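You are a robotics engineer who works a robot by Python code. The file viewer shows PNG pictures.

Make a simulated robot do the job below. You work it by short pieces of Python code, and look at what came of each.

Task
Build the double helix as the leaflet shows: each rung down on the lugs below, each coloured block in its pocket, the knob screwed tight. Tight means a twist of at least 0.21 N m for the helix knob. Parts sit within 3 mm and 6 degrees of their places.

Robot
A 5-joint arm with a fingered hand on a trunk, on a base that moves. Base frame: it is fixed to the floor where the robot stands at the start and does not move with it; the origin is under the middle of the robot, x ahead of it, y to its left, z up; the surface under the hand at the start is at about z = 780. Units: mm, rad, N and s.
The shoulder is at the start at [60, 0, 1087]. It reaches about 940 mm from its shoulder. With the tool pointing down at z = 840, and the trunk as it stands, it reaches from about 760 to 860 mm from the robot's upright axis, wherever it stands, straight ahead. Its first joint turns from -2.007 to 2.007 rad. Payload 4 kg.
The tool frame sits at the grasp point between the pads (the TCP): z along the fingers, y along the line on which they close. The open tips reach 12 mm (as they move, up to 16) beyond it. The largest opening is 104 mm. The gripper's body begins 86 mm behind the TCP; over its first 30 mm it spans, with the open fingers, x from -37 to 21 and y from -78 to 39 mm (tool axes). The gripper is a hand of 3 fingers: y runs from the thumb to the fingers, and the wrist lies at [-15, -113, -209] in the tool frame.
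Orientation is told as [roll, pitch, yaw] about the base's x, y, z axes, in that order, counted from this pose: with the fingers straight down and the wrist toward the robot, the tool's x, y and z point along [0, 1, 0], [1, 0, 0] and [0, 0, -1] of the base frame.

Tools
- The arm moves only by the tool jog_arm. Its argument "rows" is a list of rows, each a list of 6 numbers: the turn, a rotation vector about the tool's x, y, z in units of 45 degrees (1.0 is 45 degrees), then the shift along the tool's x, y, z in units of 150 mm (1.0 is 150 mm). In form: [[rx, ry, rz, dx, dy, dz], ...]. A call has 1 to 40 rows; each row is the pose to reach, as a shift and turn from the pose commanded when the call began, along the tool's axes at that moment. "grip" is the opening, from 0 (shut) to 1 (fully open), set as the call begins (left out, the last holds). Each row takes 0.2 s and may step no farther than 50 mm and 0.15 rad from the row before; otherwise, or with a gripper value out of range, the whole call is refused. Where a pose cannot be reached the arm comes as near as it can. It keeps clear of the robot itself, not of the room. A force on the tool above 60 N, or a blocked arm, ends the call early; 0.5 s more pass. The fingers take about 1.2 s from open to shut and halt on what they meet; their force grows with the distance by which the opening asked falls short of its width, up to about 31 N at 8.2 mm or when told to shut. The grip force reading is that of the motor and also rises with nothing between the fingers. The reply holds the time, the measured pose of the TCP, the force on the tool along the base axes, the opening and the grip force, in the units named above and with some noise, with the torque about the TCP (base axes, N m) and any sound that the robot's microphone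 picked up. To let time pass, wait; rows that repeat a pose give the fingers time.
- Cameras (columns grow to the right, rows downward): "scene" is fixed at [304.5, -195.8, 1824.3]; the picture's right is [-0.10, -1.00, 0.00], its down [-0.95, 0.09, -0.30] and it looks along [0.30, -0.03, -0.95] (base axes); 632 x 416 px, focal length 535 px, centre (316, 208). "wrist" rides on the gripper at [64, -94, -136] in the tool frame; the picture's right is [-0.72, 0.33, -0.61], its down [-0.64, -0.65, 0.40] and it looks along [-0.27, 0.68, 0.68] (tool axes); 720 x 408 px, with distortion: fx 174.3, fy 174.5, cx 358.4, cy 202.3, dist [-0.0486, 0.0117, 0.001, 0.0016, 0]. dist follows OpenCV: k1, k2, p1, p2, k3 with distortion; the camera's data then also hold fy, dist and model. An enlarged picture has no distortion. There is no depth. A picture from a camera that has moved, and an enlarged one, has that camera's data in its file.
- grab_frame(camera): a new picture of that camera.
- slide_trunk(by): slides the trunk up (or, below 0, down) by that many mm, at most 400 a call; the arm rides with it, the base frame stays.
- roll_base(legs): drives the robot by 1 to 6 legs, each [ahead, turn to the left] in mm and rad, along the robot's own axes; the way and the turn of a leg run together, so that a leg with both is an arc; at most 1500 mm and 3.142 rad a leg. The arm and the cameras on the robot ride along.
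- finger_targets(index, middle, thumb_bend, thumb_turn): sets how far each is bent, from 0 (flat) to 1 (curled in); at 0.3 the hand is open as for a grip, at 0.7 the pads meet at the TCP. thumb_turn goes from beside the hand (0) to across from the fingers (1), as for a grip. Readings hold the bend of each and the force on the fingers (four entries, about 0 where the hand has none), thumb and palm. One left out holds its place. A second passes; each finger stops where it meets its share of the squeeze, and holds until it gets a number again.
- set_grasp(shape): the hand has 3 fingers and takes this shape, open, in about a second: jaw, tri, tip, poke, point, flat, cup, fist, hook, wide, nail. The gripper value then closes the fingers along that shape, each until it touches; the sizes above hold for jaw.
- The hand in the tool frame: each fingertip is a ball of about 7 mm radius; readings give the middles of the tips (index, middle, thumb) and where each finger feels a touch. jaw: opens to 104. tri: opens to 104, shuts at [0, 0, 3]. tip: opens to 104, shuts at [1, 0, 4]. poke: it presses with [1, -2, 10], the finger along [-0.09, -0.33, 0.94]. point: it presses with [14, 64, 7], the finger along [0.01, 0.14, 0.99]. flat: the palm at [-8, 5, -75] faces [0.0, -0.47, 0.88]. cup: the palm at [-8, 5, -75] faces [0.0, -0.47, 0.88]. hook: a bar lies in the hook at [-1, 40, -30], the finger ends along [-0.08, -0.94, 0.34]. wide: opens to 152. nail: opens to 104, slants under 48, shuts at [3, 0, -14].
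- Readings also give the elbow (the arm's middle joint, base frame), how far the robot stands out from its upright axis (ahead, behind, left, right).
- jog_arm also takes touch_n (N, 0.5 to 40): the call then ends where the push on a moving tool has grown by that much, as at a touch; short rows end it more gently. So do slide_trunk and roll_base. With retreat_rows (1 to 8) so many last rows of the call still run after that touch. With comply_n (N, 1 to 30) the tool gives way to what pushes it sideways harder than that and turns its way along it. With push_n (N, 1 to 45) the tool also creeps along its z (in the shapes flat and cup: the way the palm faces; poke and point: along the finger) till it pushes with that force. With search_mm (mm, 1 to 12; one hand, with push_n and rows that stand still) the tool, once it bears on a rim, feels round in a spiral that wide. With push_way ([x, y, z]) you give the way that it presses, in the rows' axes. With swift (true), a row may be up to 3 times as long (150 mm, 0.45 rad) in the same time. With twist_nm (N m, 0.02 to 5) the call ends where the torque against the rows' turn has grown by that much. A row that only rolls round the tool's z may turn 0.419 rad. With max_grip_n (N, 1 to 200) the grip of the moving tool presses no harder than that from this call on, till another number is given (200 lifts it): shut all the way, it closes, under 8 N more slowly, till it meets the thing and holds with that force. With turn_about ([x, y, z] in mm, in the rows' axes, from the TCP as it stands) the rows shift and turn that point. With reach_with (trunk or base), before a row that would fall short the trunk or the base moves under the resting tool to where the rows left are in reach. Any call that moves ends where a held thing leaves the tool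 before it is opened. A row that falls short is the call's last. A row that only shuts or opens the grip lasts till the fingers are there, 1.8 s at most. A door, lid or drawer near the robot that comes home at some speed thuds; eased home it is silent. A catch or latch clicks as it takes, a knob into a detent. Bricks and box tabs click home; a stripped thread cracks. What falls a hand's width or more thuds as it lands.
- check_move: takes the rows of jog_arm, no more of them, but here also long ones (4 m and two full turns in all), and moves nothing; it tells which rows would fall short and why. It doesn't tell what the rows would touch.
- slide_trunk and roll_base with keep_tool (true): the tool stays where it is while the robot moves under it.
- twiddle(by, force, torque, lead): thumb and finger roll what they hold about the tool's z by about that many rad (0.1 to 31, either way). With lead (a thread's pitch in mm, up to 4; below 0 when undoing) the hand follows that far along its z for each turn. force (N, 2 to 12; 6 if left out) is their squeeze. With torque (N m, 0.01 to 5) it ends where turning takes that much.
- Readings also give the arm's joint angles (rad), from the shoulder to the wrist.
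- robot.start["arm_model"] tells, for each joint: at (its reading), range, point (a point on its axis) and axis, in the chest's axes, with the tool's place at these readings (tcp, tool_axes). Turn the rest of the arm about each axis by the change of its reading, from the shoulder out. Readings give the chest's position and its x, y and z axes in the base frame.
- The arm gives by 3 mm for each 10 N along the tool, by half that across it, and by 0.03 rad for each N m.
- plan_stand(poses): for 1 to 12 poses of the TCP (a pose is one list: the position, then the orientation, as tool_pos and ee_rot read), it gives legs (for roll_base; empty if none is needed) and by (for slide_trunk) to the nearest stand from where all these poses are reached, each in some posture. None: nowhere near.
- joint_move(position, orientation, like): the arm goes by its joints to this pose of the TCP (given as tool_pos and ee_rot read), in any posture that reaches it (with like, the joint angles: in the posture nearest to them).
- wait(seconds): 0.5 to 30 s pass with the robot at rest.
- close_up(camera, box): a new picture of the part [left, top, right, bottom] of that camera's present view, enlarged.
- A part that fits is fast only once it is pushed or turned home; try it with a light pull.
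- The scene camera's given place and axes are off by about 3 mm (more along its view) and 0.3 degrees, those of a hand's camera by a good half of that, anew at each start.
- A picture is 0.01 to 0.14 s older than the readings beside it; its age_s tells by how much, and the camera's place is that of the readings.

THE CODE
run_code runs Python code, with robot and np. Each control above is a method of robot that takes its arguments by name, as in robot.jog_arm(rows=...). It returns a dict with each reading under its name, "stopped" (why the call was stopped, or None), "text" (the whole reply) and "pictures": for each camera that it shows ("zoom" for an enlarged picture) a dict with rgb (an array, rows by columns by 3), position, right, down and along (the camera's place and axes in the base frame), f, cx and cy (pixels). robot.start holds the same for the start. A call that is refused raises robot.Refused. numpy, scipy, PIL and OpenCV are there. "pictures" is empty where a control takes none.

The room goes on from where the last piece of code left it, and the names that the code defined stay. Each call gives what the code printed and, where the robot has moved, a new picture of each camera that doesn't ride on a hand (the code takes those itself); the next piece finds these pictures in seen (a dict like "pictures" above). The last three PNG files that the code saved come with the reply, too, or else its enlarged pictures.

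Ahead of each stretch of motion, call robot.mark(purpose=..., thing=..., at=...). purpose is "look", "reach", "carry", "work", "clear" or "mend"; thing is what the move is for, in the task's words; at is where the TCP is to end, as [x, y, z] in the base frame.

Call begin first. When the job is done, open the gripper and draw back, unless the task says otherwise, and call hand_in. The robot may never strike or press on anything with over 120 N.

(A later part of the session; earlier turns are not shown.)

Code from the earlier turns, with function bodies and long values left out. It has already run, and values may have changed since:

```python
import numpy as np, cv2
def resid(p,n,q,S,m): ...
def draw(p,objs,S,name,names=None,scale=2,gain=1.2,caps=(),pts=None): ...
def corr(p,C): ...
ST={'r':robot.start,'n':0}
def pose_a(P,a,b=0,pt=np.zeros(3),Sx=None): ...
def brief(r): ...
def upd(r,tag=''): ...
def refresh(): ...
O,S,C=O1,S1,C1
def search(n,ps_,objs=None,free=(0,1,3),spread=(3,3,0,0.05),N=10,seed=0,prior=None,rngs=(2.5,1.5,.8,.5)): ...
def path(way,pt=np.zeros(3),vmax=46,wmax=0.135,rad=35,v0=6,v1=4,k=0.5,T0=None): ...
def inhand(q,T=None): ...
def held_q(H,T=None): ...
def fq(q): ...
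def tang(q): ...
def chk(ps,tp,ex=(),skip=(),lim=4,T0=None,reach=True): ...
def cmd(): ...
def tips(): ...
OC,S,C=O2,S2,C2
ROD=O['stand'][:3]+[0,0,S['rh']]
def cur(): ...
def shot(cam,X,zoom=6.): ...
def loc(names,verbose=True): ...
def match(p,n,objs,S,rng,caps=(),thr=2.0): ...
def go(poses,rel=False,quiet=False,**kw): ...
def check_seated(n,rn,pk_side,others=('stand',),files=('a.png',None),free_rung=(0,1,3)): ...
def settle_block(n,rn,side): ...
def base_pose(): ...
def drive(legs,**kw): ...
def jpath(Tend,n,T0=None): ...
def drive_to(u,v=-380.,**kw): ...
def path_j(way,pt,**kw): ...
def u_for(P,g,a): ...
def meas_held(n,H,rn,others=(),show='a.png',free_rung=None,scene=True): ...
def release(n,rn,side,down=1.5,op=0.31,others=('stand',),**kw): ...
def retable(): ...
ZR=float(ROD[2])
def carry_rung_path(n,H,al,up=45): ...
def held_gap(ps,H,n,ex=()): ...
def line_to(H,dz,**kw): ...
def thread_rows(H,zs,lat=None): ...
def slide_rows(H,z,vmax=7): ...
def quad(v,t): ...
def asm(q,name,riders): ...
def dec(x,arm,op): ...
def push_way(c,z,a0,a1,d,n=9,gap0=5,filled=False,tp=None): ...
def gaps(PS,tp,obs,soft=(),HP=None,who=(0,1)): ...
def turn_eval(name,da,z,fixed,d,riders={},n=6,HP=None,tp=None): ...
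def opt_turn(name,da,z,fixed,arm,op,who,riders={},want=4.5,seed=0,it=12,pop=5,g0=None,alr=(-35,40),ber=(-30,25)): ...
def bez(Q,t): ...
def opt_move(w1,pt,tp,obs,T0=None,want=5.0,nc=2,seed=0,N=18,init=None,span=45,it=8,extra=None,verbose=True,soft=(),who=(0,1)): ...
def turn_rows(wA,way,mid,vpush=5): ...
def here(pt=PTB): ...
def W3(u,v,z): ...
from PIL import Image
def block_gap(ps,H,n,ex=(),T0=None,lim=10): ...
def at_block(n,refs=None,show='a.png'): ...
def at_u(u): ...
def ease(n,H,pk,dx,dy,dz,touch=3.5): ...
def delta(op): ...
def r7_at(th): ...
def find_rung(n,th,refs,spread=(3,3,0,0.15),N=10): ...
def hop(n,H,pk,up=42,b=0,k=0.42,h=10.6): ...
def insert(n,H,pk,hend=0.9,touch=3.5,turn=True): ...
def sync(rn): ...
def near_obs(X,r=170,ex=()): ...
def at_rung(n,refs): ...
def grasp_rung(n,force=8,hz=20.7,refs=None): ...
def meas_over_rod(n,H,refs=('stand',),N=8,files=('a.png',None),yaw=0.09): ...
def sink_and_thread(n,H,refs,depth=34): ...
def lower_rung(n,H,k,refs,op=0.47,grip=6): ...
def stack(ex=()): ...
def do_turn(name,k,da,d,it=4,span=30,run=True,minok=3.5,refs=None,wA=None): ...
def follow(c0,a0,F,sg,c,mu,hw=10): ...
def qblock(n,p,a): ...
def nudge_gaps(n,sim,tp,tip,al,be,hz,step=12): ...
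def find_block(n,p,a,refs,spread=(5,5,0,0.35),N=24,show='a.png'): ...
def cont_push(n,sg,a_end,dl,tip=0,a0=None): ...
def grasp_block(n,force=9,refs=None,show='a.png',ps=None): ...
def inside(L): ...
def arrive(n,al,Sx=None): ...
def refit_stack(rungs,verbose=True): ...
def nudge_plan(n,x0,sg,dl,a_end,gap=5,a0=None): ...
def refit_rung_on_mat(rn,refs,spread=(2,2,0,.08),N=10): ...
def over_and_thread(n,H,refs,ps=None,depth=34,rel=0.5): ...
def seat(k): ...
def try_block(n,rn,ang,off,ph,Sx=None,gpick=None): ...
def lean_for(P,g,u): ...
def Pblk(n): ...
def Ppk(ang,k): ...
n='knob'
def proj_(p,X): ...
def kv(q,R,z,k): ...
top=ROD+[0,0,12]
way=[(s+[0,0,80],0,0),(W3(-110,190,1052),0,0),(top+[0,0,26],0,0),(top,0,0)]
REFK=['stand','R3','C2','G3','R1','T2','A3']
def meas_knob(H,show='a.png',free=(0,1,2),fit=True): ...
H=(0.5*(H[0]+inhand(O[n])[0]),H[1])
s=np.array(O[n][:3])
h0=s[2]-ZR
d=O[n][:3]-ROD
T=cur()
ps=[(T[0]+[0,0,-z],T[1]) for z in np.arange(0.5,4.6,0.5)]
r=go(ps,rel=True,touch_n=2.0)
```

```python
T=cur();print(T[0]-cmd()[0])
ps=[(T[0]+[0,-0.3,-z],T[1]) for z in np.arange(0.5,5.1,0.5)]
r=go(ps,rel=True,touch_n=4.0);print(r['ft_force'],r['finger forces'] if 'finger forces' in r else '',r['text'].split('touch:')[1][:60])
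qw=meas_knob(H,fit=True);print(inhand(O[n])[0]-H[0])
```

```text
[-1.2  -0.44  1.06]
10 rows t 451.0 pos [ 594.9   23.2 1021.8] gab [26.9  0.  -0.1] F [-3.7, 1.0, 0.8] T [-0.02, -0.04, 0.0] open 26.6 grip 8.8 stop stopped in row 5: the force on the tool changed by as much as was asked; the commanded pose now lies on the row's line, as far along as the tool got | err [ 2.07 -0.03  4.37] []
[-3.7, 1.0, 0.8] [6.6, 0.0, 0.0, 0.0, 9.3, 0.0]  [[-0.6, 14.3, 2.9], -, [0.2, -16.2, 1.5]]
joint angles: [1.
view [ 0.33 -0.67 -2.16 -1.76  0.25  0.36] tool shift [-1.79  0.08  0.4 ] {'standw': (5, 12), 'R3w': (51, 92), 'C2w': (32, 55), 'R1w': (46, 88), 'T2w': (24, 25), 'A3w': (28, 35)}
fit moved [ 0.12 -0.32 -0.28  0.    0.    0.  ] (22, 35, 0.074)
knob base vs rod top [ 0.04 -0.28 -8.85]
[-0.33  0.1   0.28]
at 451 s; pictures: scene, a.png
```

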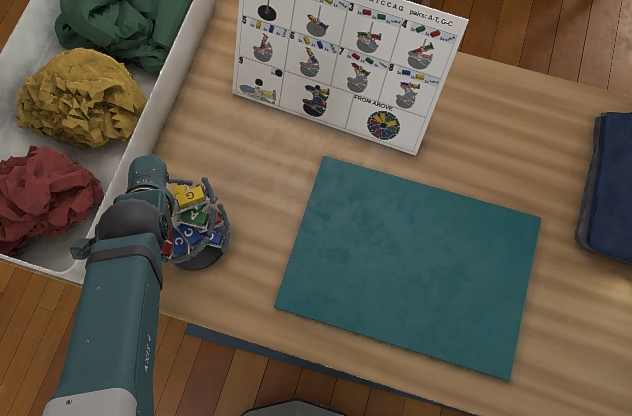

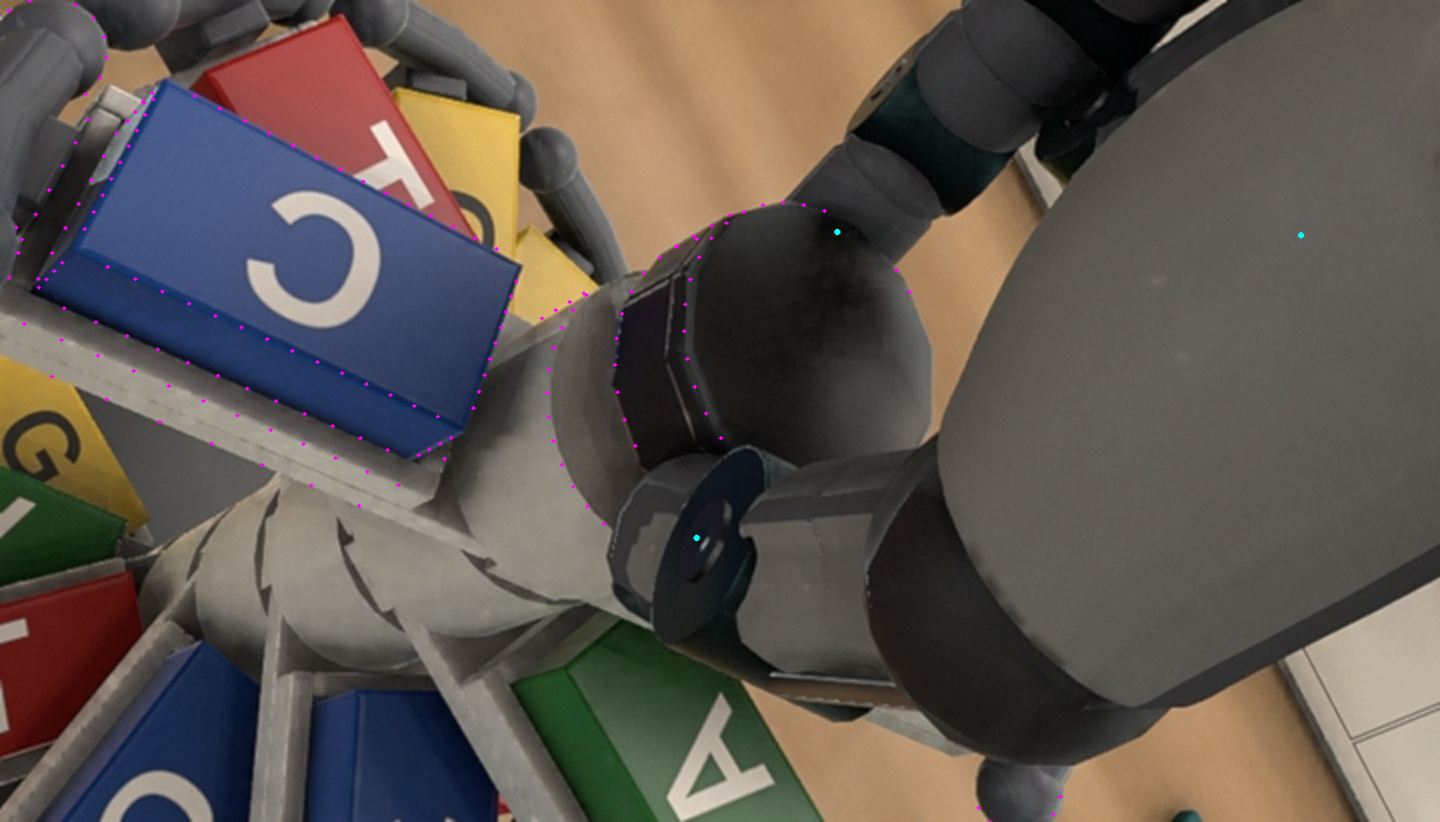

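```python
T=cur();robot.mark(purpose='work',thing='helix knob',at=list(map(float,T[0]+[0,0,-1])))
r=go([(T[0]+[-0.7,0.1,-0.1],T[1])],rel=True)
try:
    r=upd(robot.twiddle(by=1.0,force=6,torque=0.3,lead=1.25),'jog');print(r['text'])
except robot.Refused as e: print('refused',e)
qw=meas_knob(None,fit=True,free=(0,1,2))
```

```text
1 rows t 451.5 pos [ 594.6   23.2 1021.9] gab [26.9  0.  -0.2] F [-1.2, -0.1, 0.3] T [-0.02, -0.03, 0.01] open 26.5 grip 8.7 stop None | err [ 2.27 -0.16 -0.16] []
t: 458.4
tool_pos: [595.1, 22.9, 1021.6]
ee_rot: [0.0, -0.001, 0.073]
ft_force: [0.6, -0.4, 0.0]
wrist_torque: [0.0, 0.0, 0.01]
opening: 31.9
grip_force: 0.1
shape: tip
bend: [0.58, 0.96, 0.6, 1.0]
finger forces: [0.0, 0.0, 0.0, 0.0, 0.1, 0.1]
fingertips: [[5.1, 21.7, 4.1], [-8.3, -3.3, -50.8], [-5.7, -23.4, 2.7]]
joint angles: [1.098, 0.421, 0.0, 1.691, 0.0, 0.382, 0.0]
elbow: [158.5, -21.3, 1382.8]
trunk travel left (down, up): [-600.0, 390.0]
robot x, y, heading: [-36.7, -92.4, 1.171]
stands out: [389.0, 286.0, 326.0, 583.0]
chest position: [-34.3, -92.4, 1087.5]
chest axes: [[0.3882, 0.9216, 0.0], [-0.9216, 0.3882, 0.0001], [0.0001, 0.0, 1.0]]
fingers rolled: 1.047
strokes: 3
view [ 1.53 -0.77 -1.76 -0.17 -0.16  0.02] tool shift [-0.17 -0.13  0.01] {'standw': (1, 12), 'R3w': (54, 92), 'C2w': (32, 54), 'R1w': (45, 88), 'T2w': (23, 25), 'A3w': (24, 32)}
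fit moved [ 0.36 -0.38 -0.91  0.    0.    0.  ] (24, 42, 0.082)
knob base vs rod top [ 0.4  -0.67 -9.76]
at 458 s; pictures: scene, a.png
```

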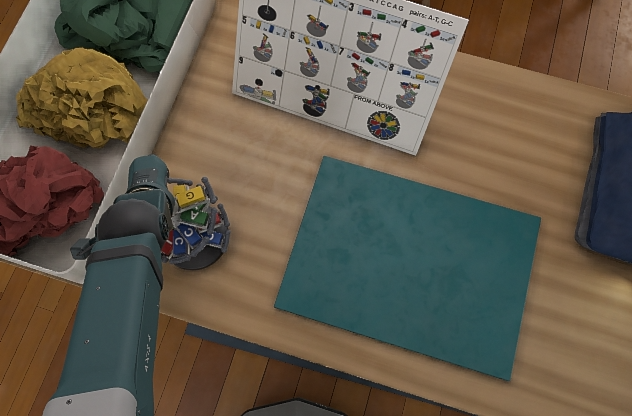

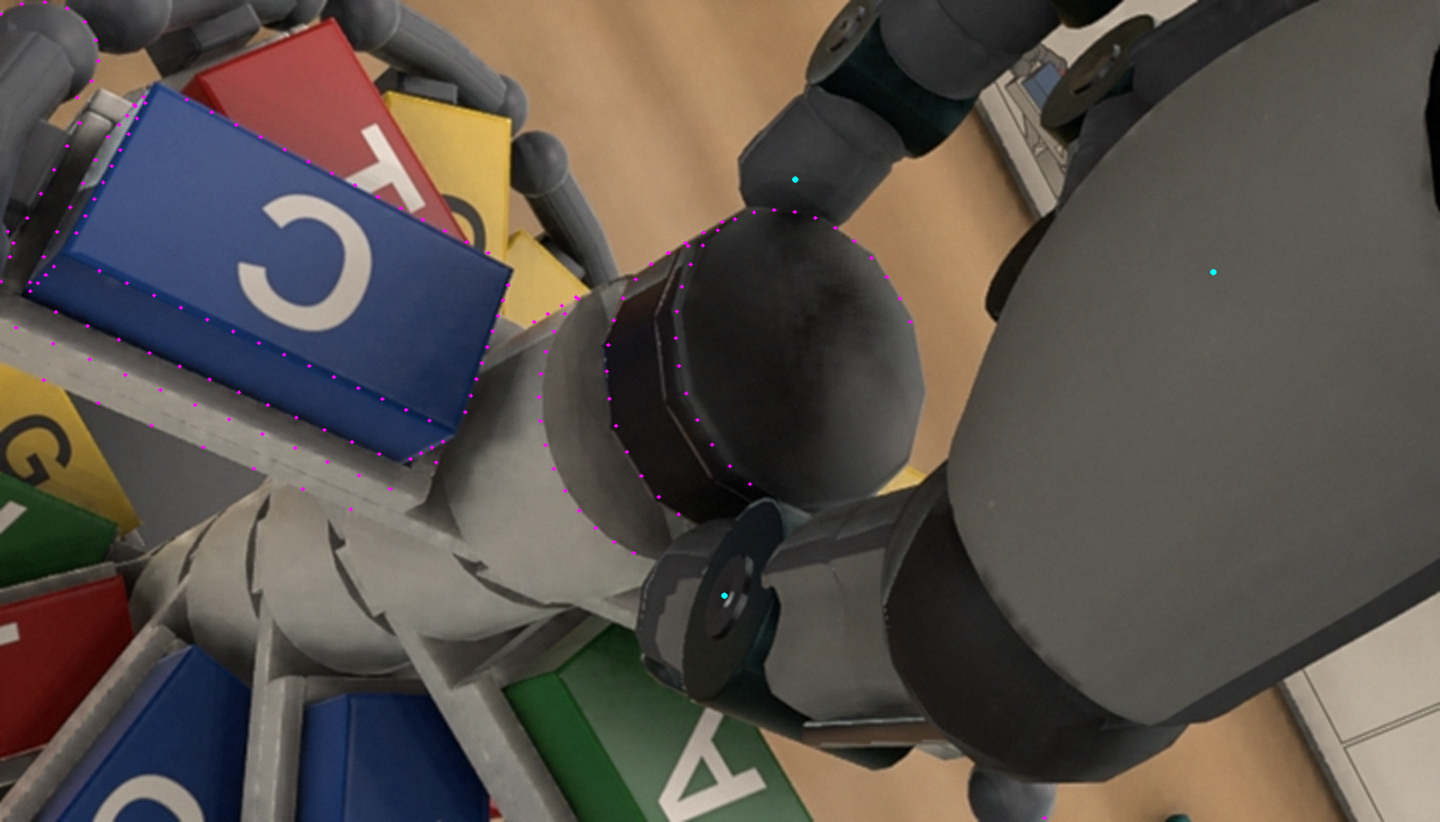

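```python
def knob_z(show='a.png'):
    refresh();loc(REFK);q=np.array(O['knob'][:4]);q[:2]=ROD[:2];O['knob']=q
    qw=shot('wrist',q[:3]+[0,0,6],6.0)
    q,e=search('knob',[qw],free=(2,),spread=(0,0,1.5,0),N=7);O['knob']=q;print('knob base vs rod top %.2f'%(q[2]-ZR),e)
    draw(corr(qw,C),O,S,show,names=['knob','R3'],caps=qw['caps'],gain=2.0);return qw
_=knob_z('b.png')
r=upd(robot.twiddle(by=7.0,force=7,torque=0.1,lead=1.25),'jog');print(brief(r));print(r['text'].split('chest axes')[1].split('\n',1)[1],r['stopped'])
_=knob_z()
```

```text
view [ 1.48 -0.54 -1.7  -0.14 -0.15  0.06] tool shift [-0.17 -0.12  0.02] {'standw': (1, 12), 'R3w': (53, 91), 'C2w': (30, 54), 'R1w': (46, 88), 'T2w': (23, 25), 'A3w': (22, 32)}
knob base vs rod top -9.06 (20, 34, 0.137)
t 483.2 pos [ 594.8   23.3 1019.9] gab [26.9  0.  -0.1] F [0.5, -0.3, 0.3] T [-0.01, 0.0, 0.01] open 27.0 grip 0.0 stop None
fingers rolled: 7.069
strokes: 11 None
view [ 0.91 -2.   -1.02 -0.61  0.36  0.91] tool shift [-0.4   0.38  1.05] {'standw': (4, 12), 'R3w': (51, 89), 'C2w': (31, 55), 'R1w': (42, 87), 'T2w': (23, 25), 'A3w': (24, 32)}
knob base vs rod top -10.98 (23, 41, 0.13)
at 483 s; pictures: scene, b.png, a.png
```

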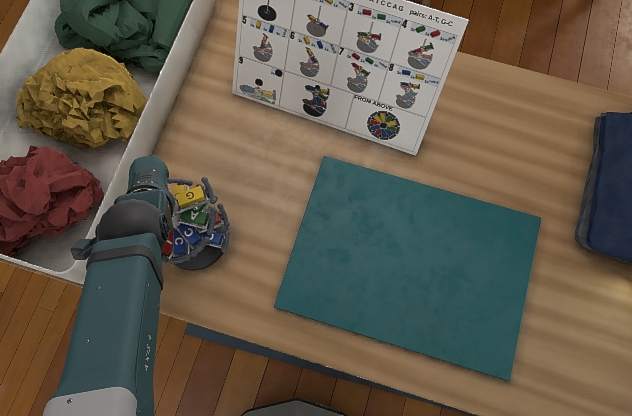

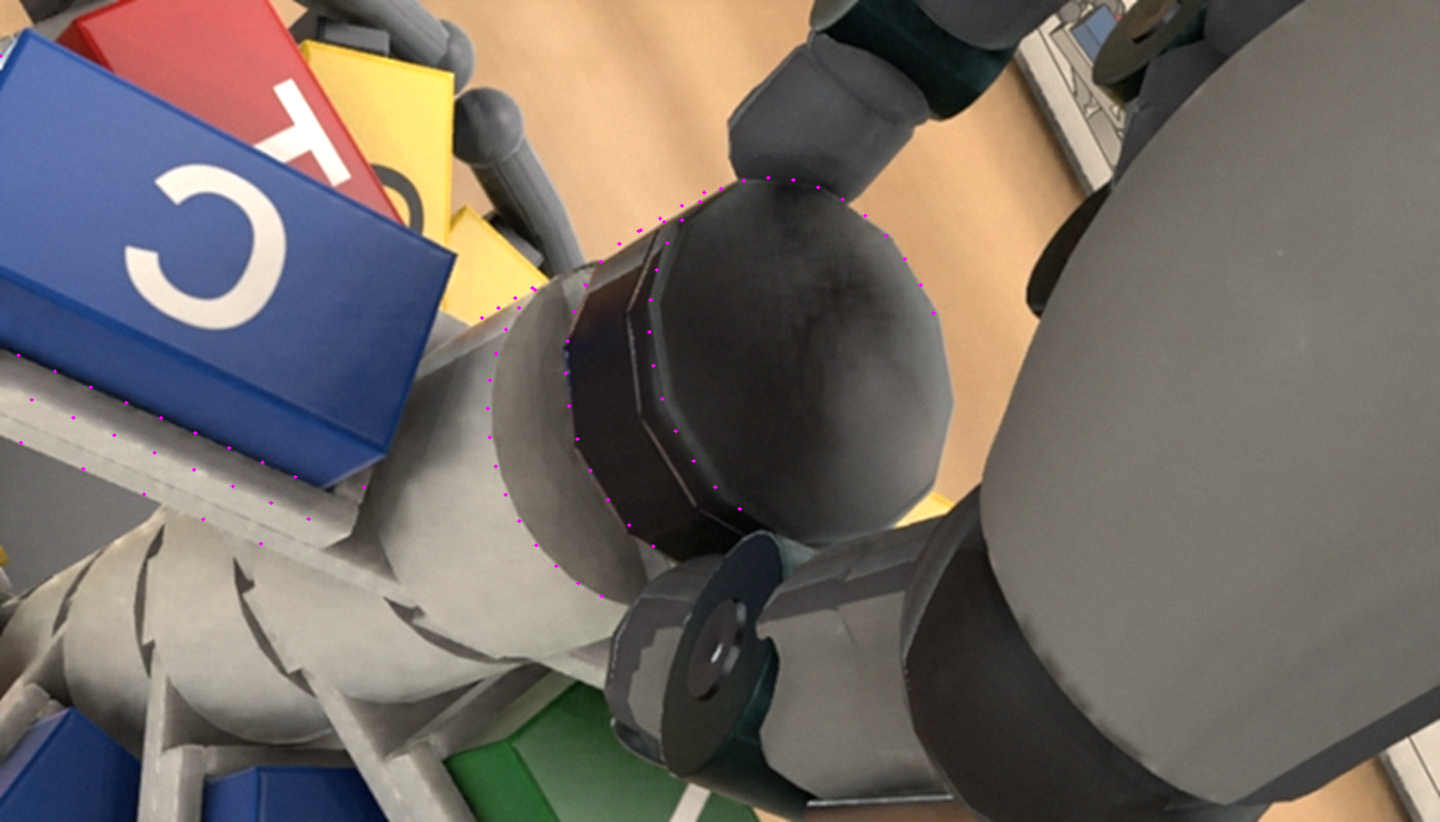

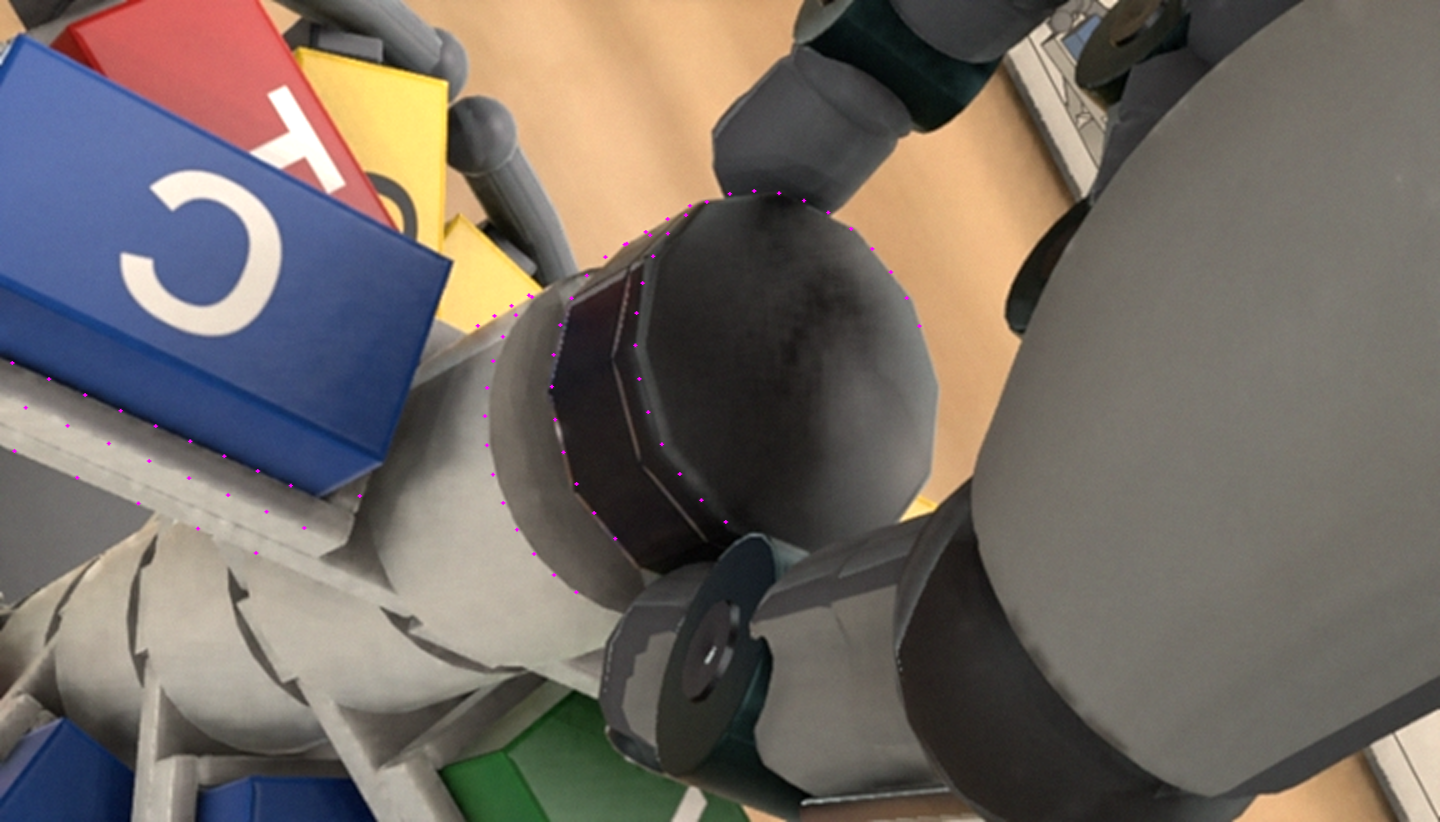

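```python
r=upd(robot.twiddle(by=17.0,force=7,torque=0.1,lead=1.3),'jog');print(brief(r));print(r['text'].split('chest axes')[1].split('\n',1)[1],r['stopped'])
_=knob_z()
qs=shot('scene',O['R5'][:3]+[0,0,10],4.2)
for k in ['R3','R1','R5','R4','R7','R2','R6']:
    q,e=search(k,[qs],free=(3,),spread=(0,0,0,0.06),N=6);print(k,'%.1f (was %.1f)'%(tang(q)%180,tang(O[k])%180),e)
```

```text
t 519.7 pos [ 594.4   21.9 1017.3] gab [26.9  0.  -0.1] F [0.0, 0.5, 0.0] T [0.04, 0.0, -0.04] open 38.3 grip 0.1 stop the twist at the wrist rose to the torque asked for
fingers rolled: 12.479
strokes: 17
stopped: the twist at the wrist rose to the torque asked for the twist at the wrist rose to the torque asked for
view [-2.82 -0.97  3.22 -0.95 -0.87  0.15] tool shift [-0.64 -0.94  0.4 ] {'standw': (4, 12), 'R3w': (43, 82), 'C2w': (39, 57), 'R1w': (31, 84), 'T2w': (7, 22), 'A3w': (22, 29)}
knob base vs rod top -14.97 (18, 33, 0.106)
R3 37.7 (was 38.9) (38, 65, 0.103)
R1 1.4 (was 2.2) (27, 55, 0.175)
R5 145.7 (was 146.1) (27, 53, 0.127)
R4 111.6 (was 111.5) (10, 22, 0.164)
R7 74.5 (was 74.4) (11, 28, 0.228)
R2 37.6 (was 37.6) (28, 51, 0.134)
R6 2.1 (was 2.2) (34, 59, 0.116)
at 520 s; pictures: scene, a.png
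```

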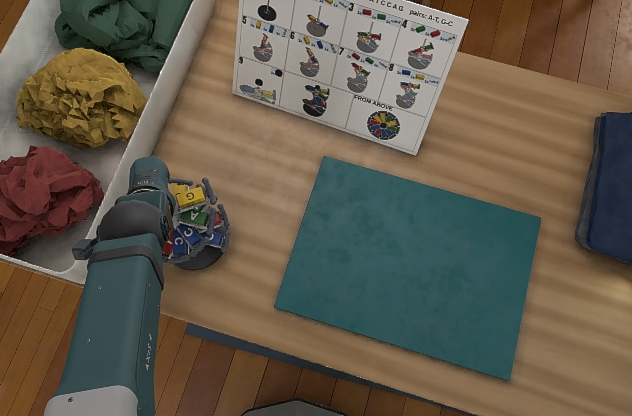

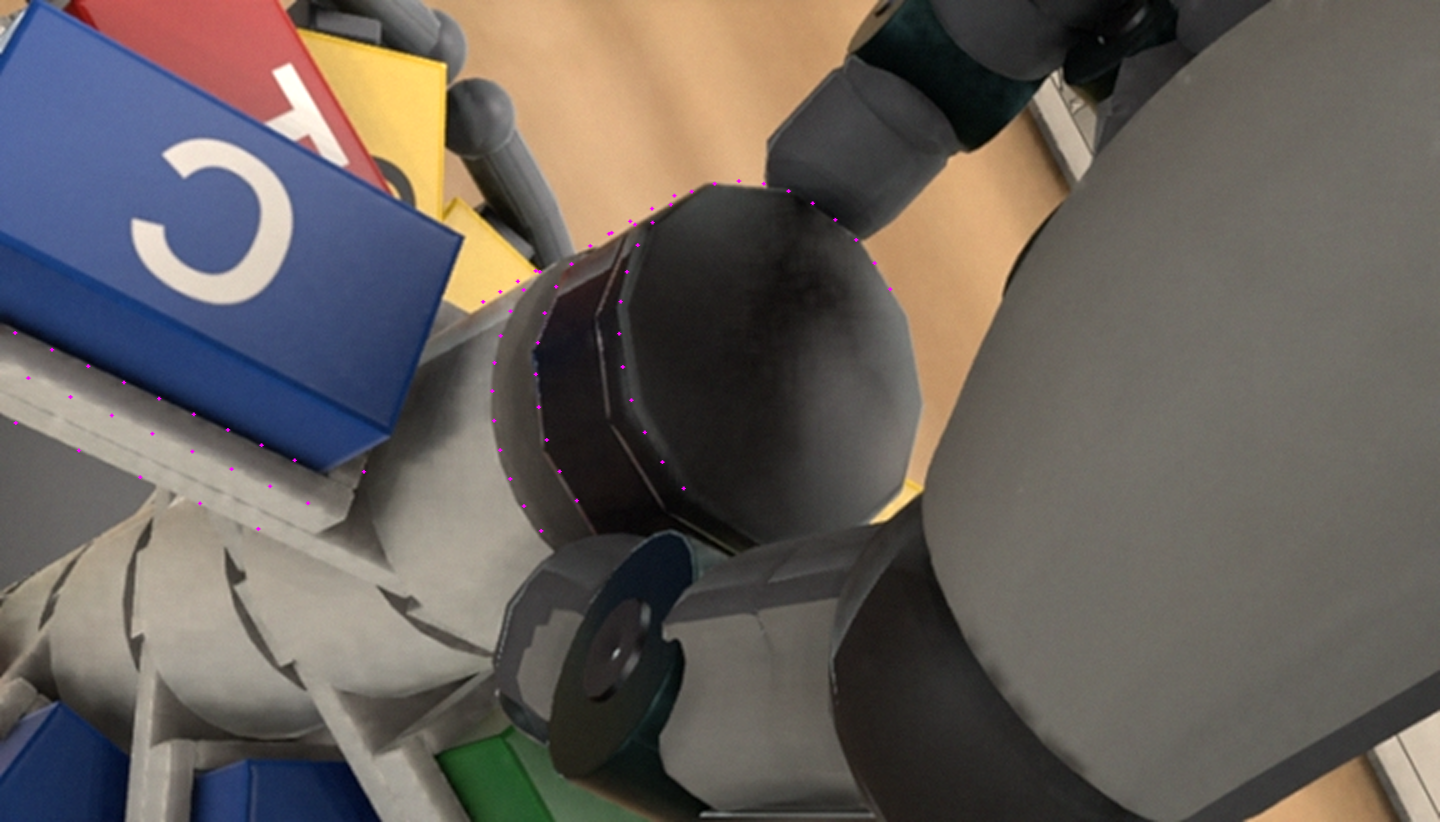

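```python
O['knob'][2]=ZR-14.7
qw_before=shot('wrist',O['knob'][:3]+[0,0,6],6.0)
r=upd(robot.twiddle(by=2.0,force=12,torque=0.30,lead=1.3),'jog');print(r['text'])
_=knob_z()
qs=shot('scene',O['R5'][:3]+[0,0,10],4.2)
for k in ['R3','R1','R5','R4','R7','R2','R6']:
    q,e=search(k,[qs],free=(3,),spread=(0,0,0,0.08),N=8);print(k,'%.1f (was %.1f)'%(tang(q)%180,tang(O[k])%180),e)
```

```text
t: 536.0
tool_pos: [594.0, 17.1, 1016.1]
ee_rot: [-0.009, -0.001, 0.077]
ft_force: [-2.3, -4.2, 1.0]
mean force: [-2.34, -3.8, -0.09]
wrist_torque: [0.0, -0.01, 0.05]
opening: 16.0
grip_force: 9.1
shape: tip
bend: [0.71, 1.0, 0.58, 1.0]
finger forces: [5.0, 0.1, 0.0, 0.1, 7.8, 0.0]
fingertips: [[2.5, 4.2, 3.0], [-8.8, -1.8, -59.2], [-3.3, -25.8, 2.6]]
touch: [[4.3, -0.4, 2.1], -, [0.4, -23.1, -0.4]]
joint angles: [1.105, 0.424, 0.0, 1.702, 0.0, 0.368, -0.014]
elbow: [161.2, -28.5, 1380.6]
trunk travel left (down, up): [-600.0, 390.0]
robot x, y, heading: [-36.7, -92.5, 1.171]
stands out: [384.0, 286.0, 326.0, 584.0]
chest position: [-34.5, -92.8, 1087.5]
chest axes: [[0.3883, 0.9215, 0.0004], [-0.9215, 0.3883, 0.0001], [0.0, -0.0004, 1.0]]
fingers rolled: 0.977
strokes: 2
stopped: the wrist has no room to roll
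view [ 0.01  0.01 -0.39 -0.27  0.01  1.07] tool shift [-0.3  -0.02  1.07] {'R3w': (12, 33), 'C2w': (10, 16), 'R1w': (13, 51), 'T2w': (5, 9), 'A3w': (2, 5)}
knob base vs rod top -22.04 (2, 4, 0.1)
R3 39.0 (was 38.9) (8, 15, 0.149)
R1 179.0 (was 2.2) (8, 28, 0.165)
R5 147.4 (was 146.1) (7, 19, 0.164)
R4 105.9 (was 111.5) (1, 4, 0.073)
R7 69.8 (was 74.4) (3, 7, 0.074)
R2 34.3 (was 37.6) (6, 15, 0.144)
R6 4.1 (was 2.2) (8, 18, 0.105)
at 536 s; pictures: scene, a.png
```

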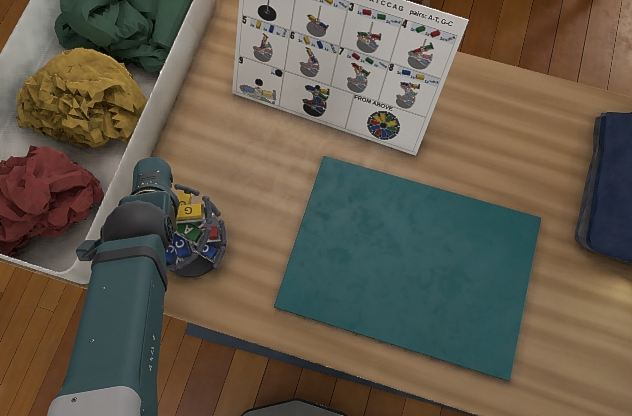

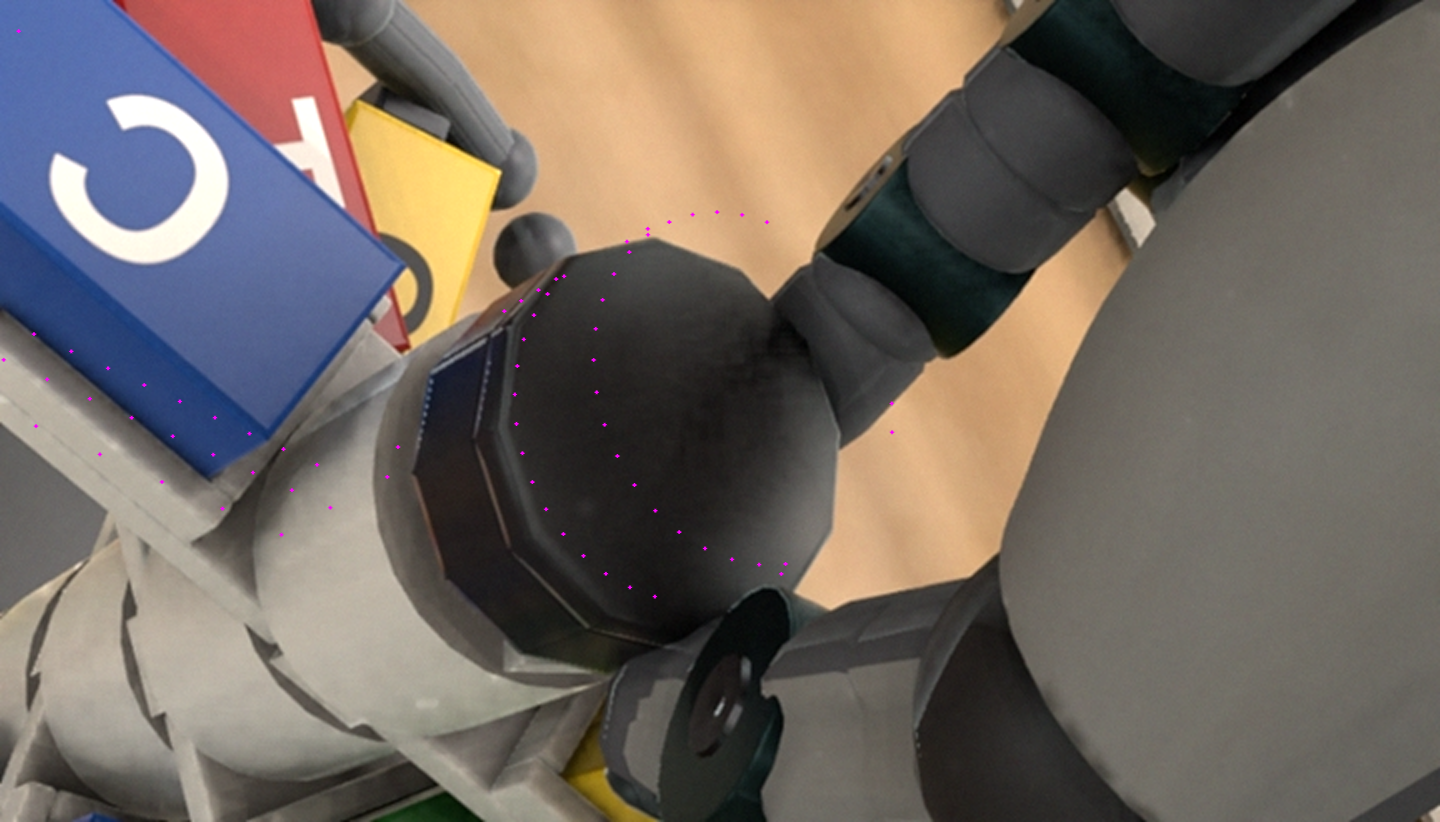

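```python
C.pop('v%d'%ST['n'],None)
ps_=robot.grab_frame(camera='wrist')['pictures']['wrist'];Image.fromarray(np.clip(ps_['rgb']*1.4,0,255).astype('uint8')).resize((1440,816),Image.LANCZOS).save('a.png')
qs=shot('scene',O['R4'][:3]+[0,0,10],3.8);draw(corr(qs,C),O,S,'b.png',names=['stand','R6','R3'],caps=qs['caps'],gain=1.5)
qw=shot('wrist',O['R4'][:3]+[0,0,0],2.8);draw(corr(qw,C),O,S,'c.png',names=['stand','R6','R3'],caps=qw['caps'],gain=1.5)
print(cur()[0],cmd()[0],tips())
```

```text
[ 593.36   17.9  1016.64] [ 593.79   17.92 1015.95] [[  1.98   4.05   2.94]
 [ -9.04  -1.97 -59.07]
 [ -2.9  -26.02   2.94]]
at 536 s; pictures: a.png, b.png, c.png
```

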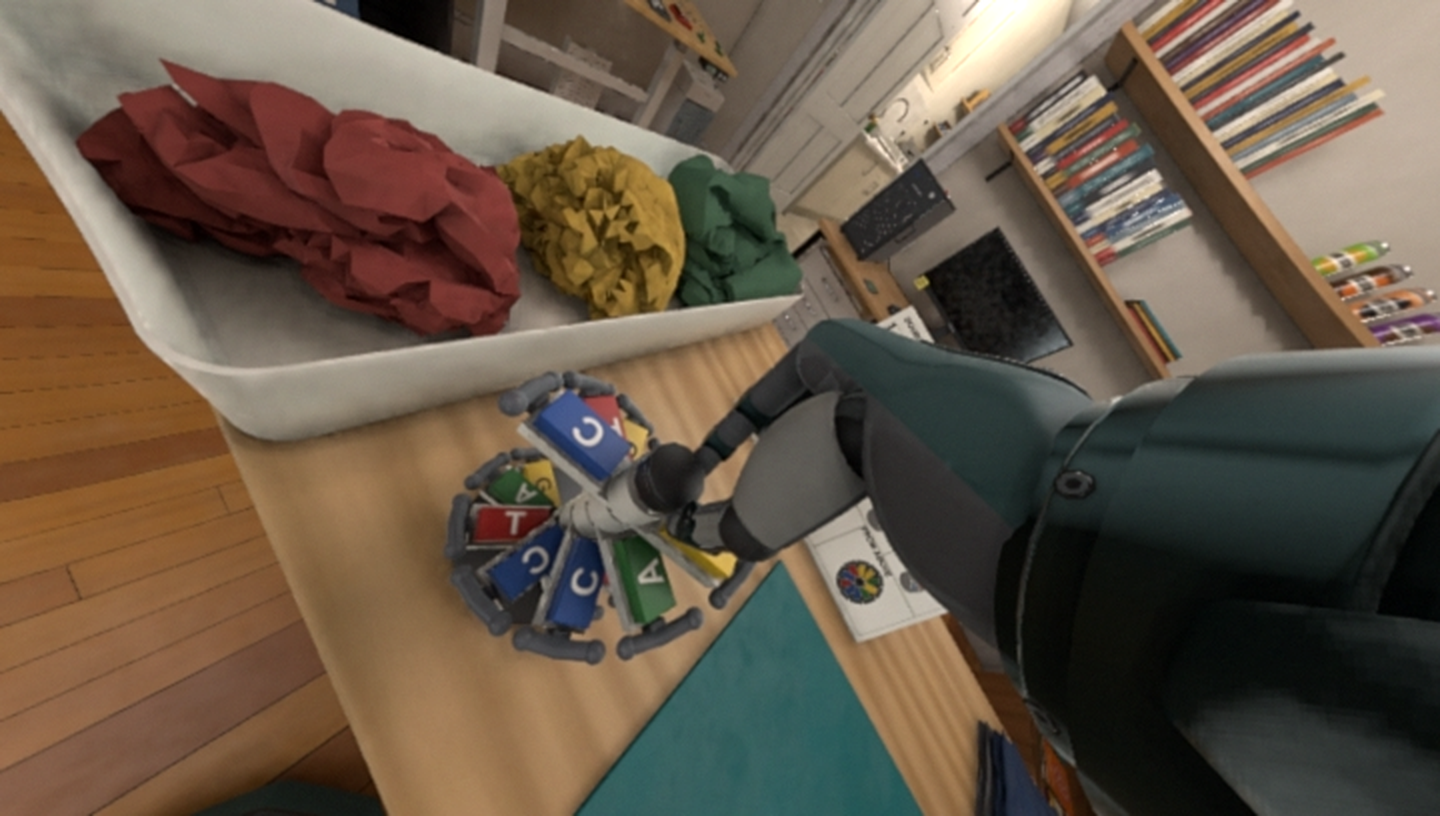

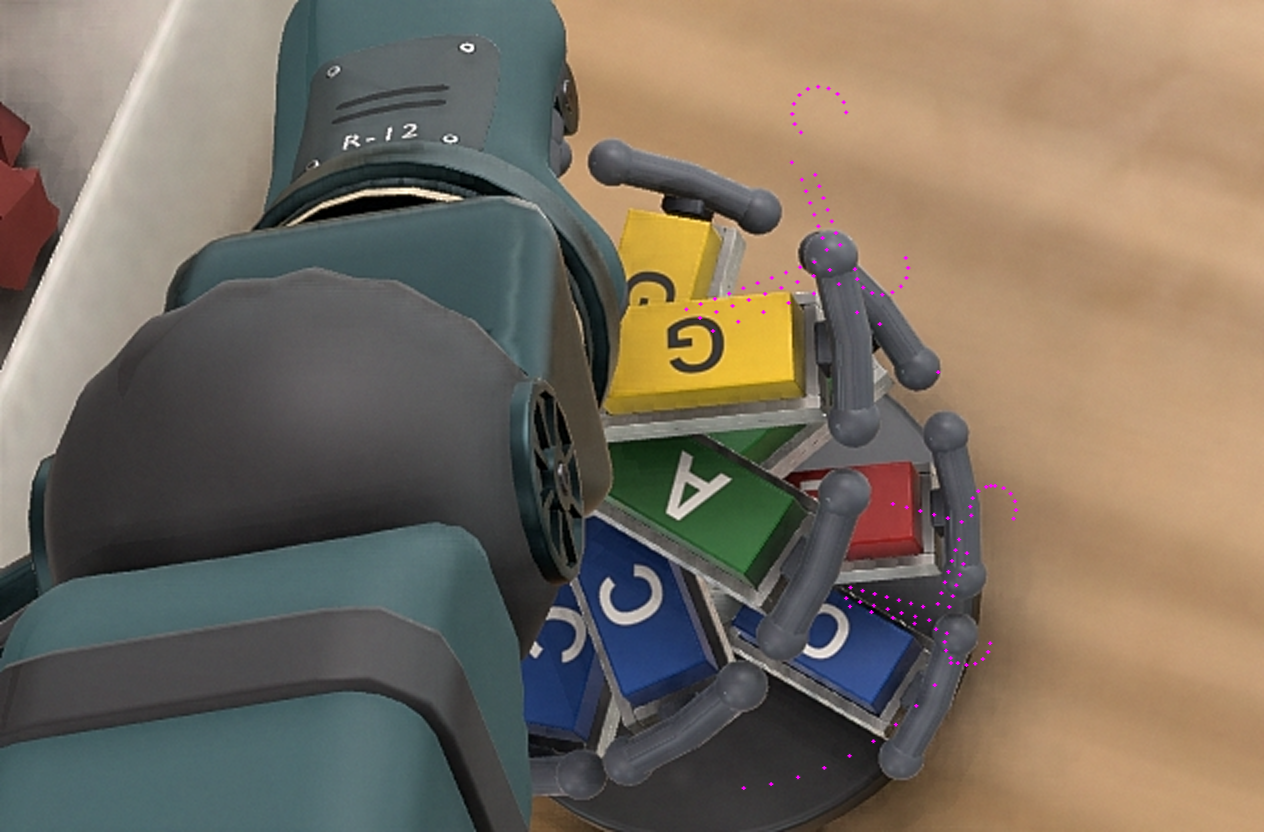

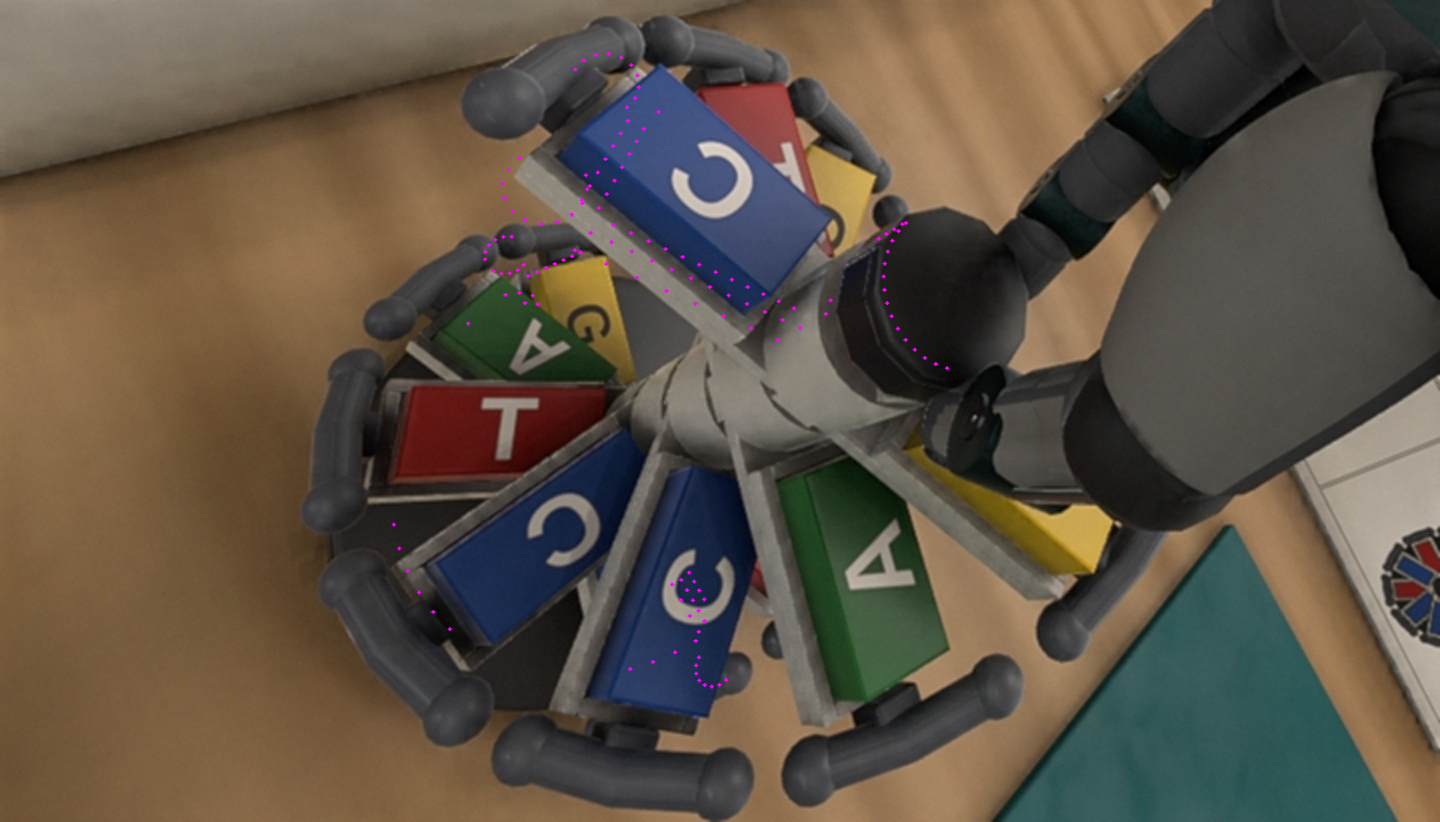

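```python
import copy
O0=copy.deepcopy(O);ROD0=ROD.copy();LV=['R6','R2','R7','R4','R5','R1','R3']
def move_stack(c,dyaw,base=None):
    base=base or O0
    for k in LV+['stand','knob']:
        q=np.array(base[k][:4],float);q[:2]=c;q[3]+=np.radians(dyaw);O[k]=q
    for k in LV: sync(k)
def score_stack(pcs,rng=0.8):
    sc=0
    for p in pcs:
        for k in LV:
            m=match(p,k,O,S,rng,p.get('caps',()))
            sc+=np.exp(-(resid(p,k,O[k],S,m)/np.maximum(m[3],1e-6)/(p['f']/np.linalg.norm(O[k][:3]-p['position']))/0.4)**2).sum()
    return sc
T=cur();mid=T[0]+T[1]@tips()[[0,2]].mean(0);print('pinch middle vs old rod',mid-ROD0)
move_stack(mid[:2],-14);O['knob'][2]=ZR-14.7
qs=shot('scene',O['R4'][:3]+[0,0,10],3.8);qw=shot('wrist',O['R4'][:3]+[0,0,0],2.8)
for k in LV[::-1]:
    q,e=search(k,[qs,qw],free=(0,1,3),spread=(3,3,0,0.06),N=10,rngs=(3,2,1.2,.7));O[k]=q;sync(k);print(k,(q[:2]-ROD0[:2]).round(2),'turn %.1f'%(tang(q)-tang(O0[k])),'%.1f'%(tang(q)%180),e)
O['stand'][:2]=O['R6'][:2]
q,e=search('stand',[qs,qw],free=(0,1),spread=(3,3,0,0),N=8,rngs=(3,2,1.2,.7));O['stand']=q;print('stand',q[:2]-ROD0[:2],e)
draw(corr(qs,C),O,S,'b.png',names=['stand']+LV,caps=qs['caps'],gain=1.5);draw(corr(qw,C),O,S,'c.png',names=['stand']+LV,caps=qw['caps'],gain=1.5)
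```

```text
pinch middle vs old rod [-11.29  -5.96  -2.99]
R3 [-10.94  -4.31] turn -16.2 22.8 (31, 66, 0.133)
R1 [-11.97  -3.16] turn 344.5 166.8 (19, 60, 0.164)
R5 [-10.18  -5.05] turn -15.7 130.4 (21, 55, 0.138)
R4 [-10.65  -1.1 ] turn -16.7 94.8 (19, 50, 0.147)
R7 [-7.83 -4.69] turn -12.3 62.1 (14, 38, 0.122)
R2 [-11.35  -3.97] turn -17.2 20.4 (16, 56, 0.237)
R6 [-8.63 -6.39] turn 345.2 167.4 (14, 49, 0.233)
stand [-9.46 -6.45] (5, 14, 0.056)
at 536 s; pictures: b.png, c.png
```

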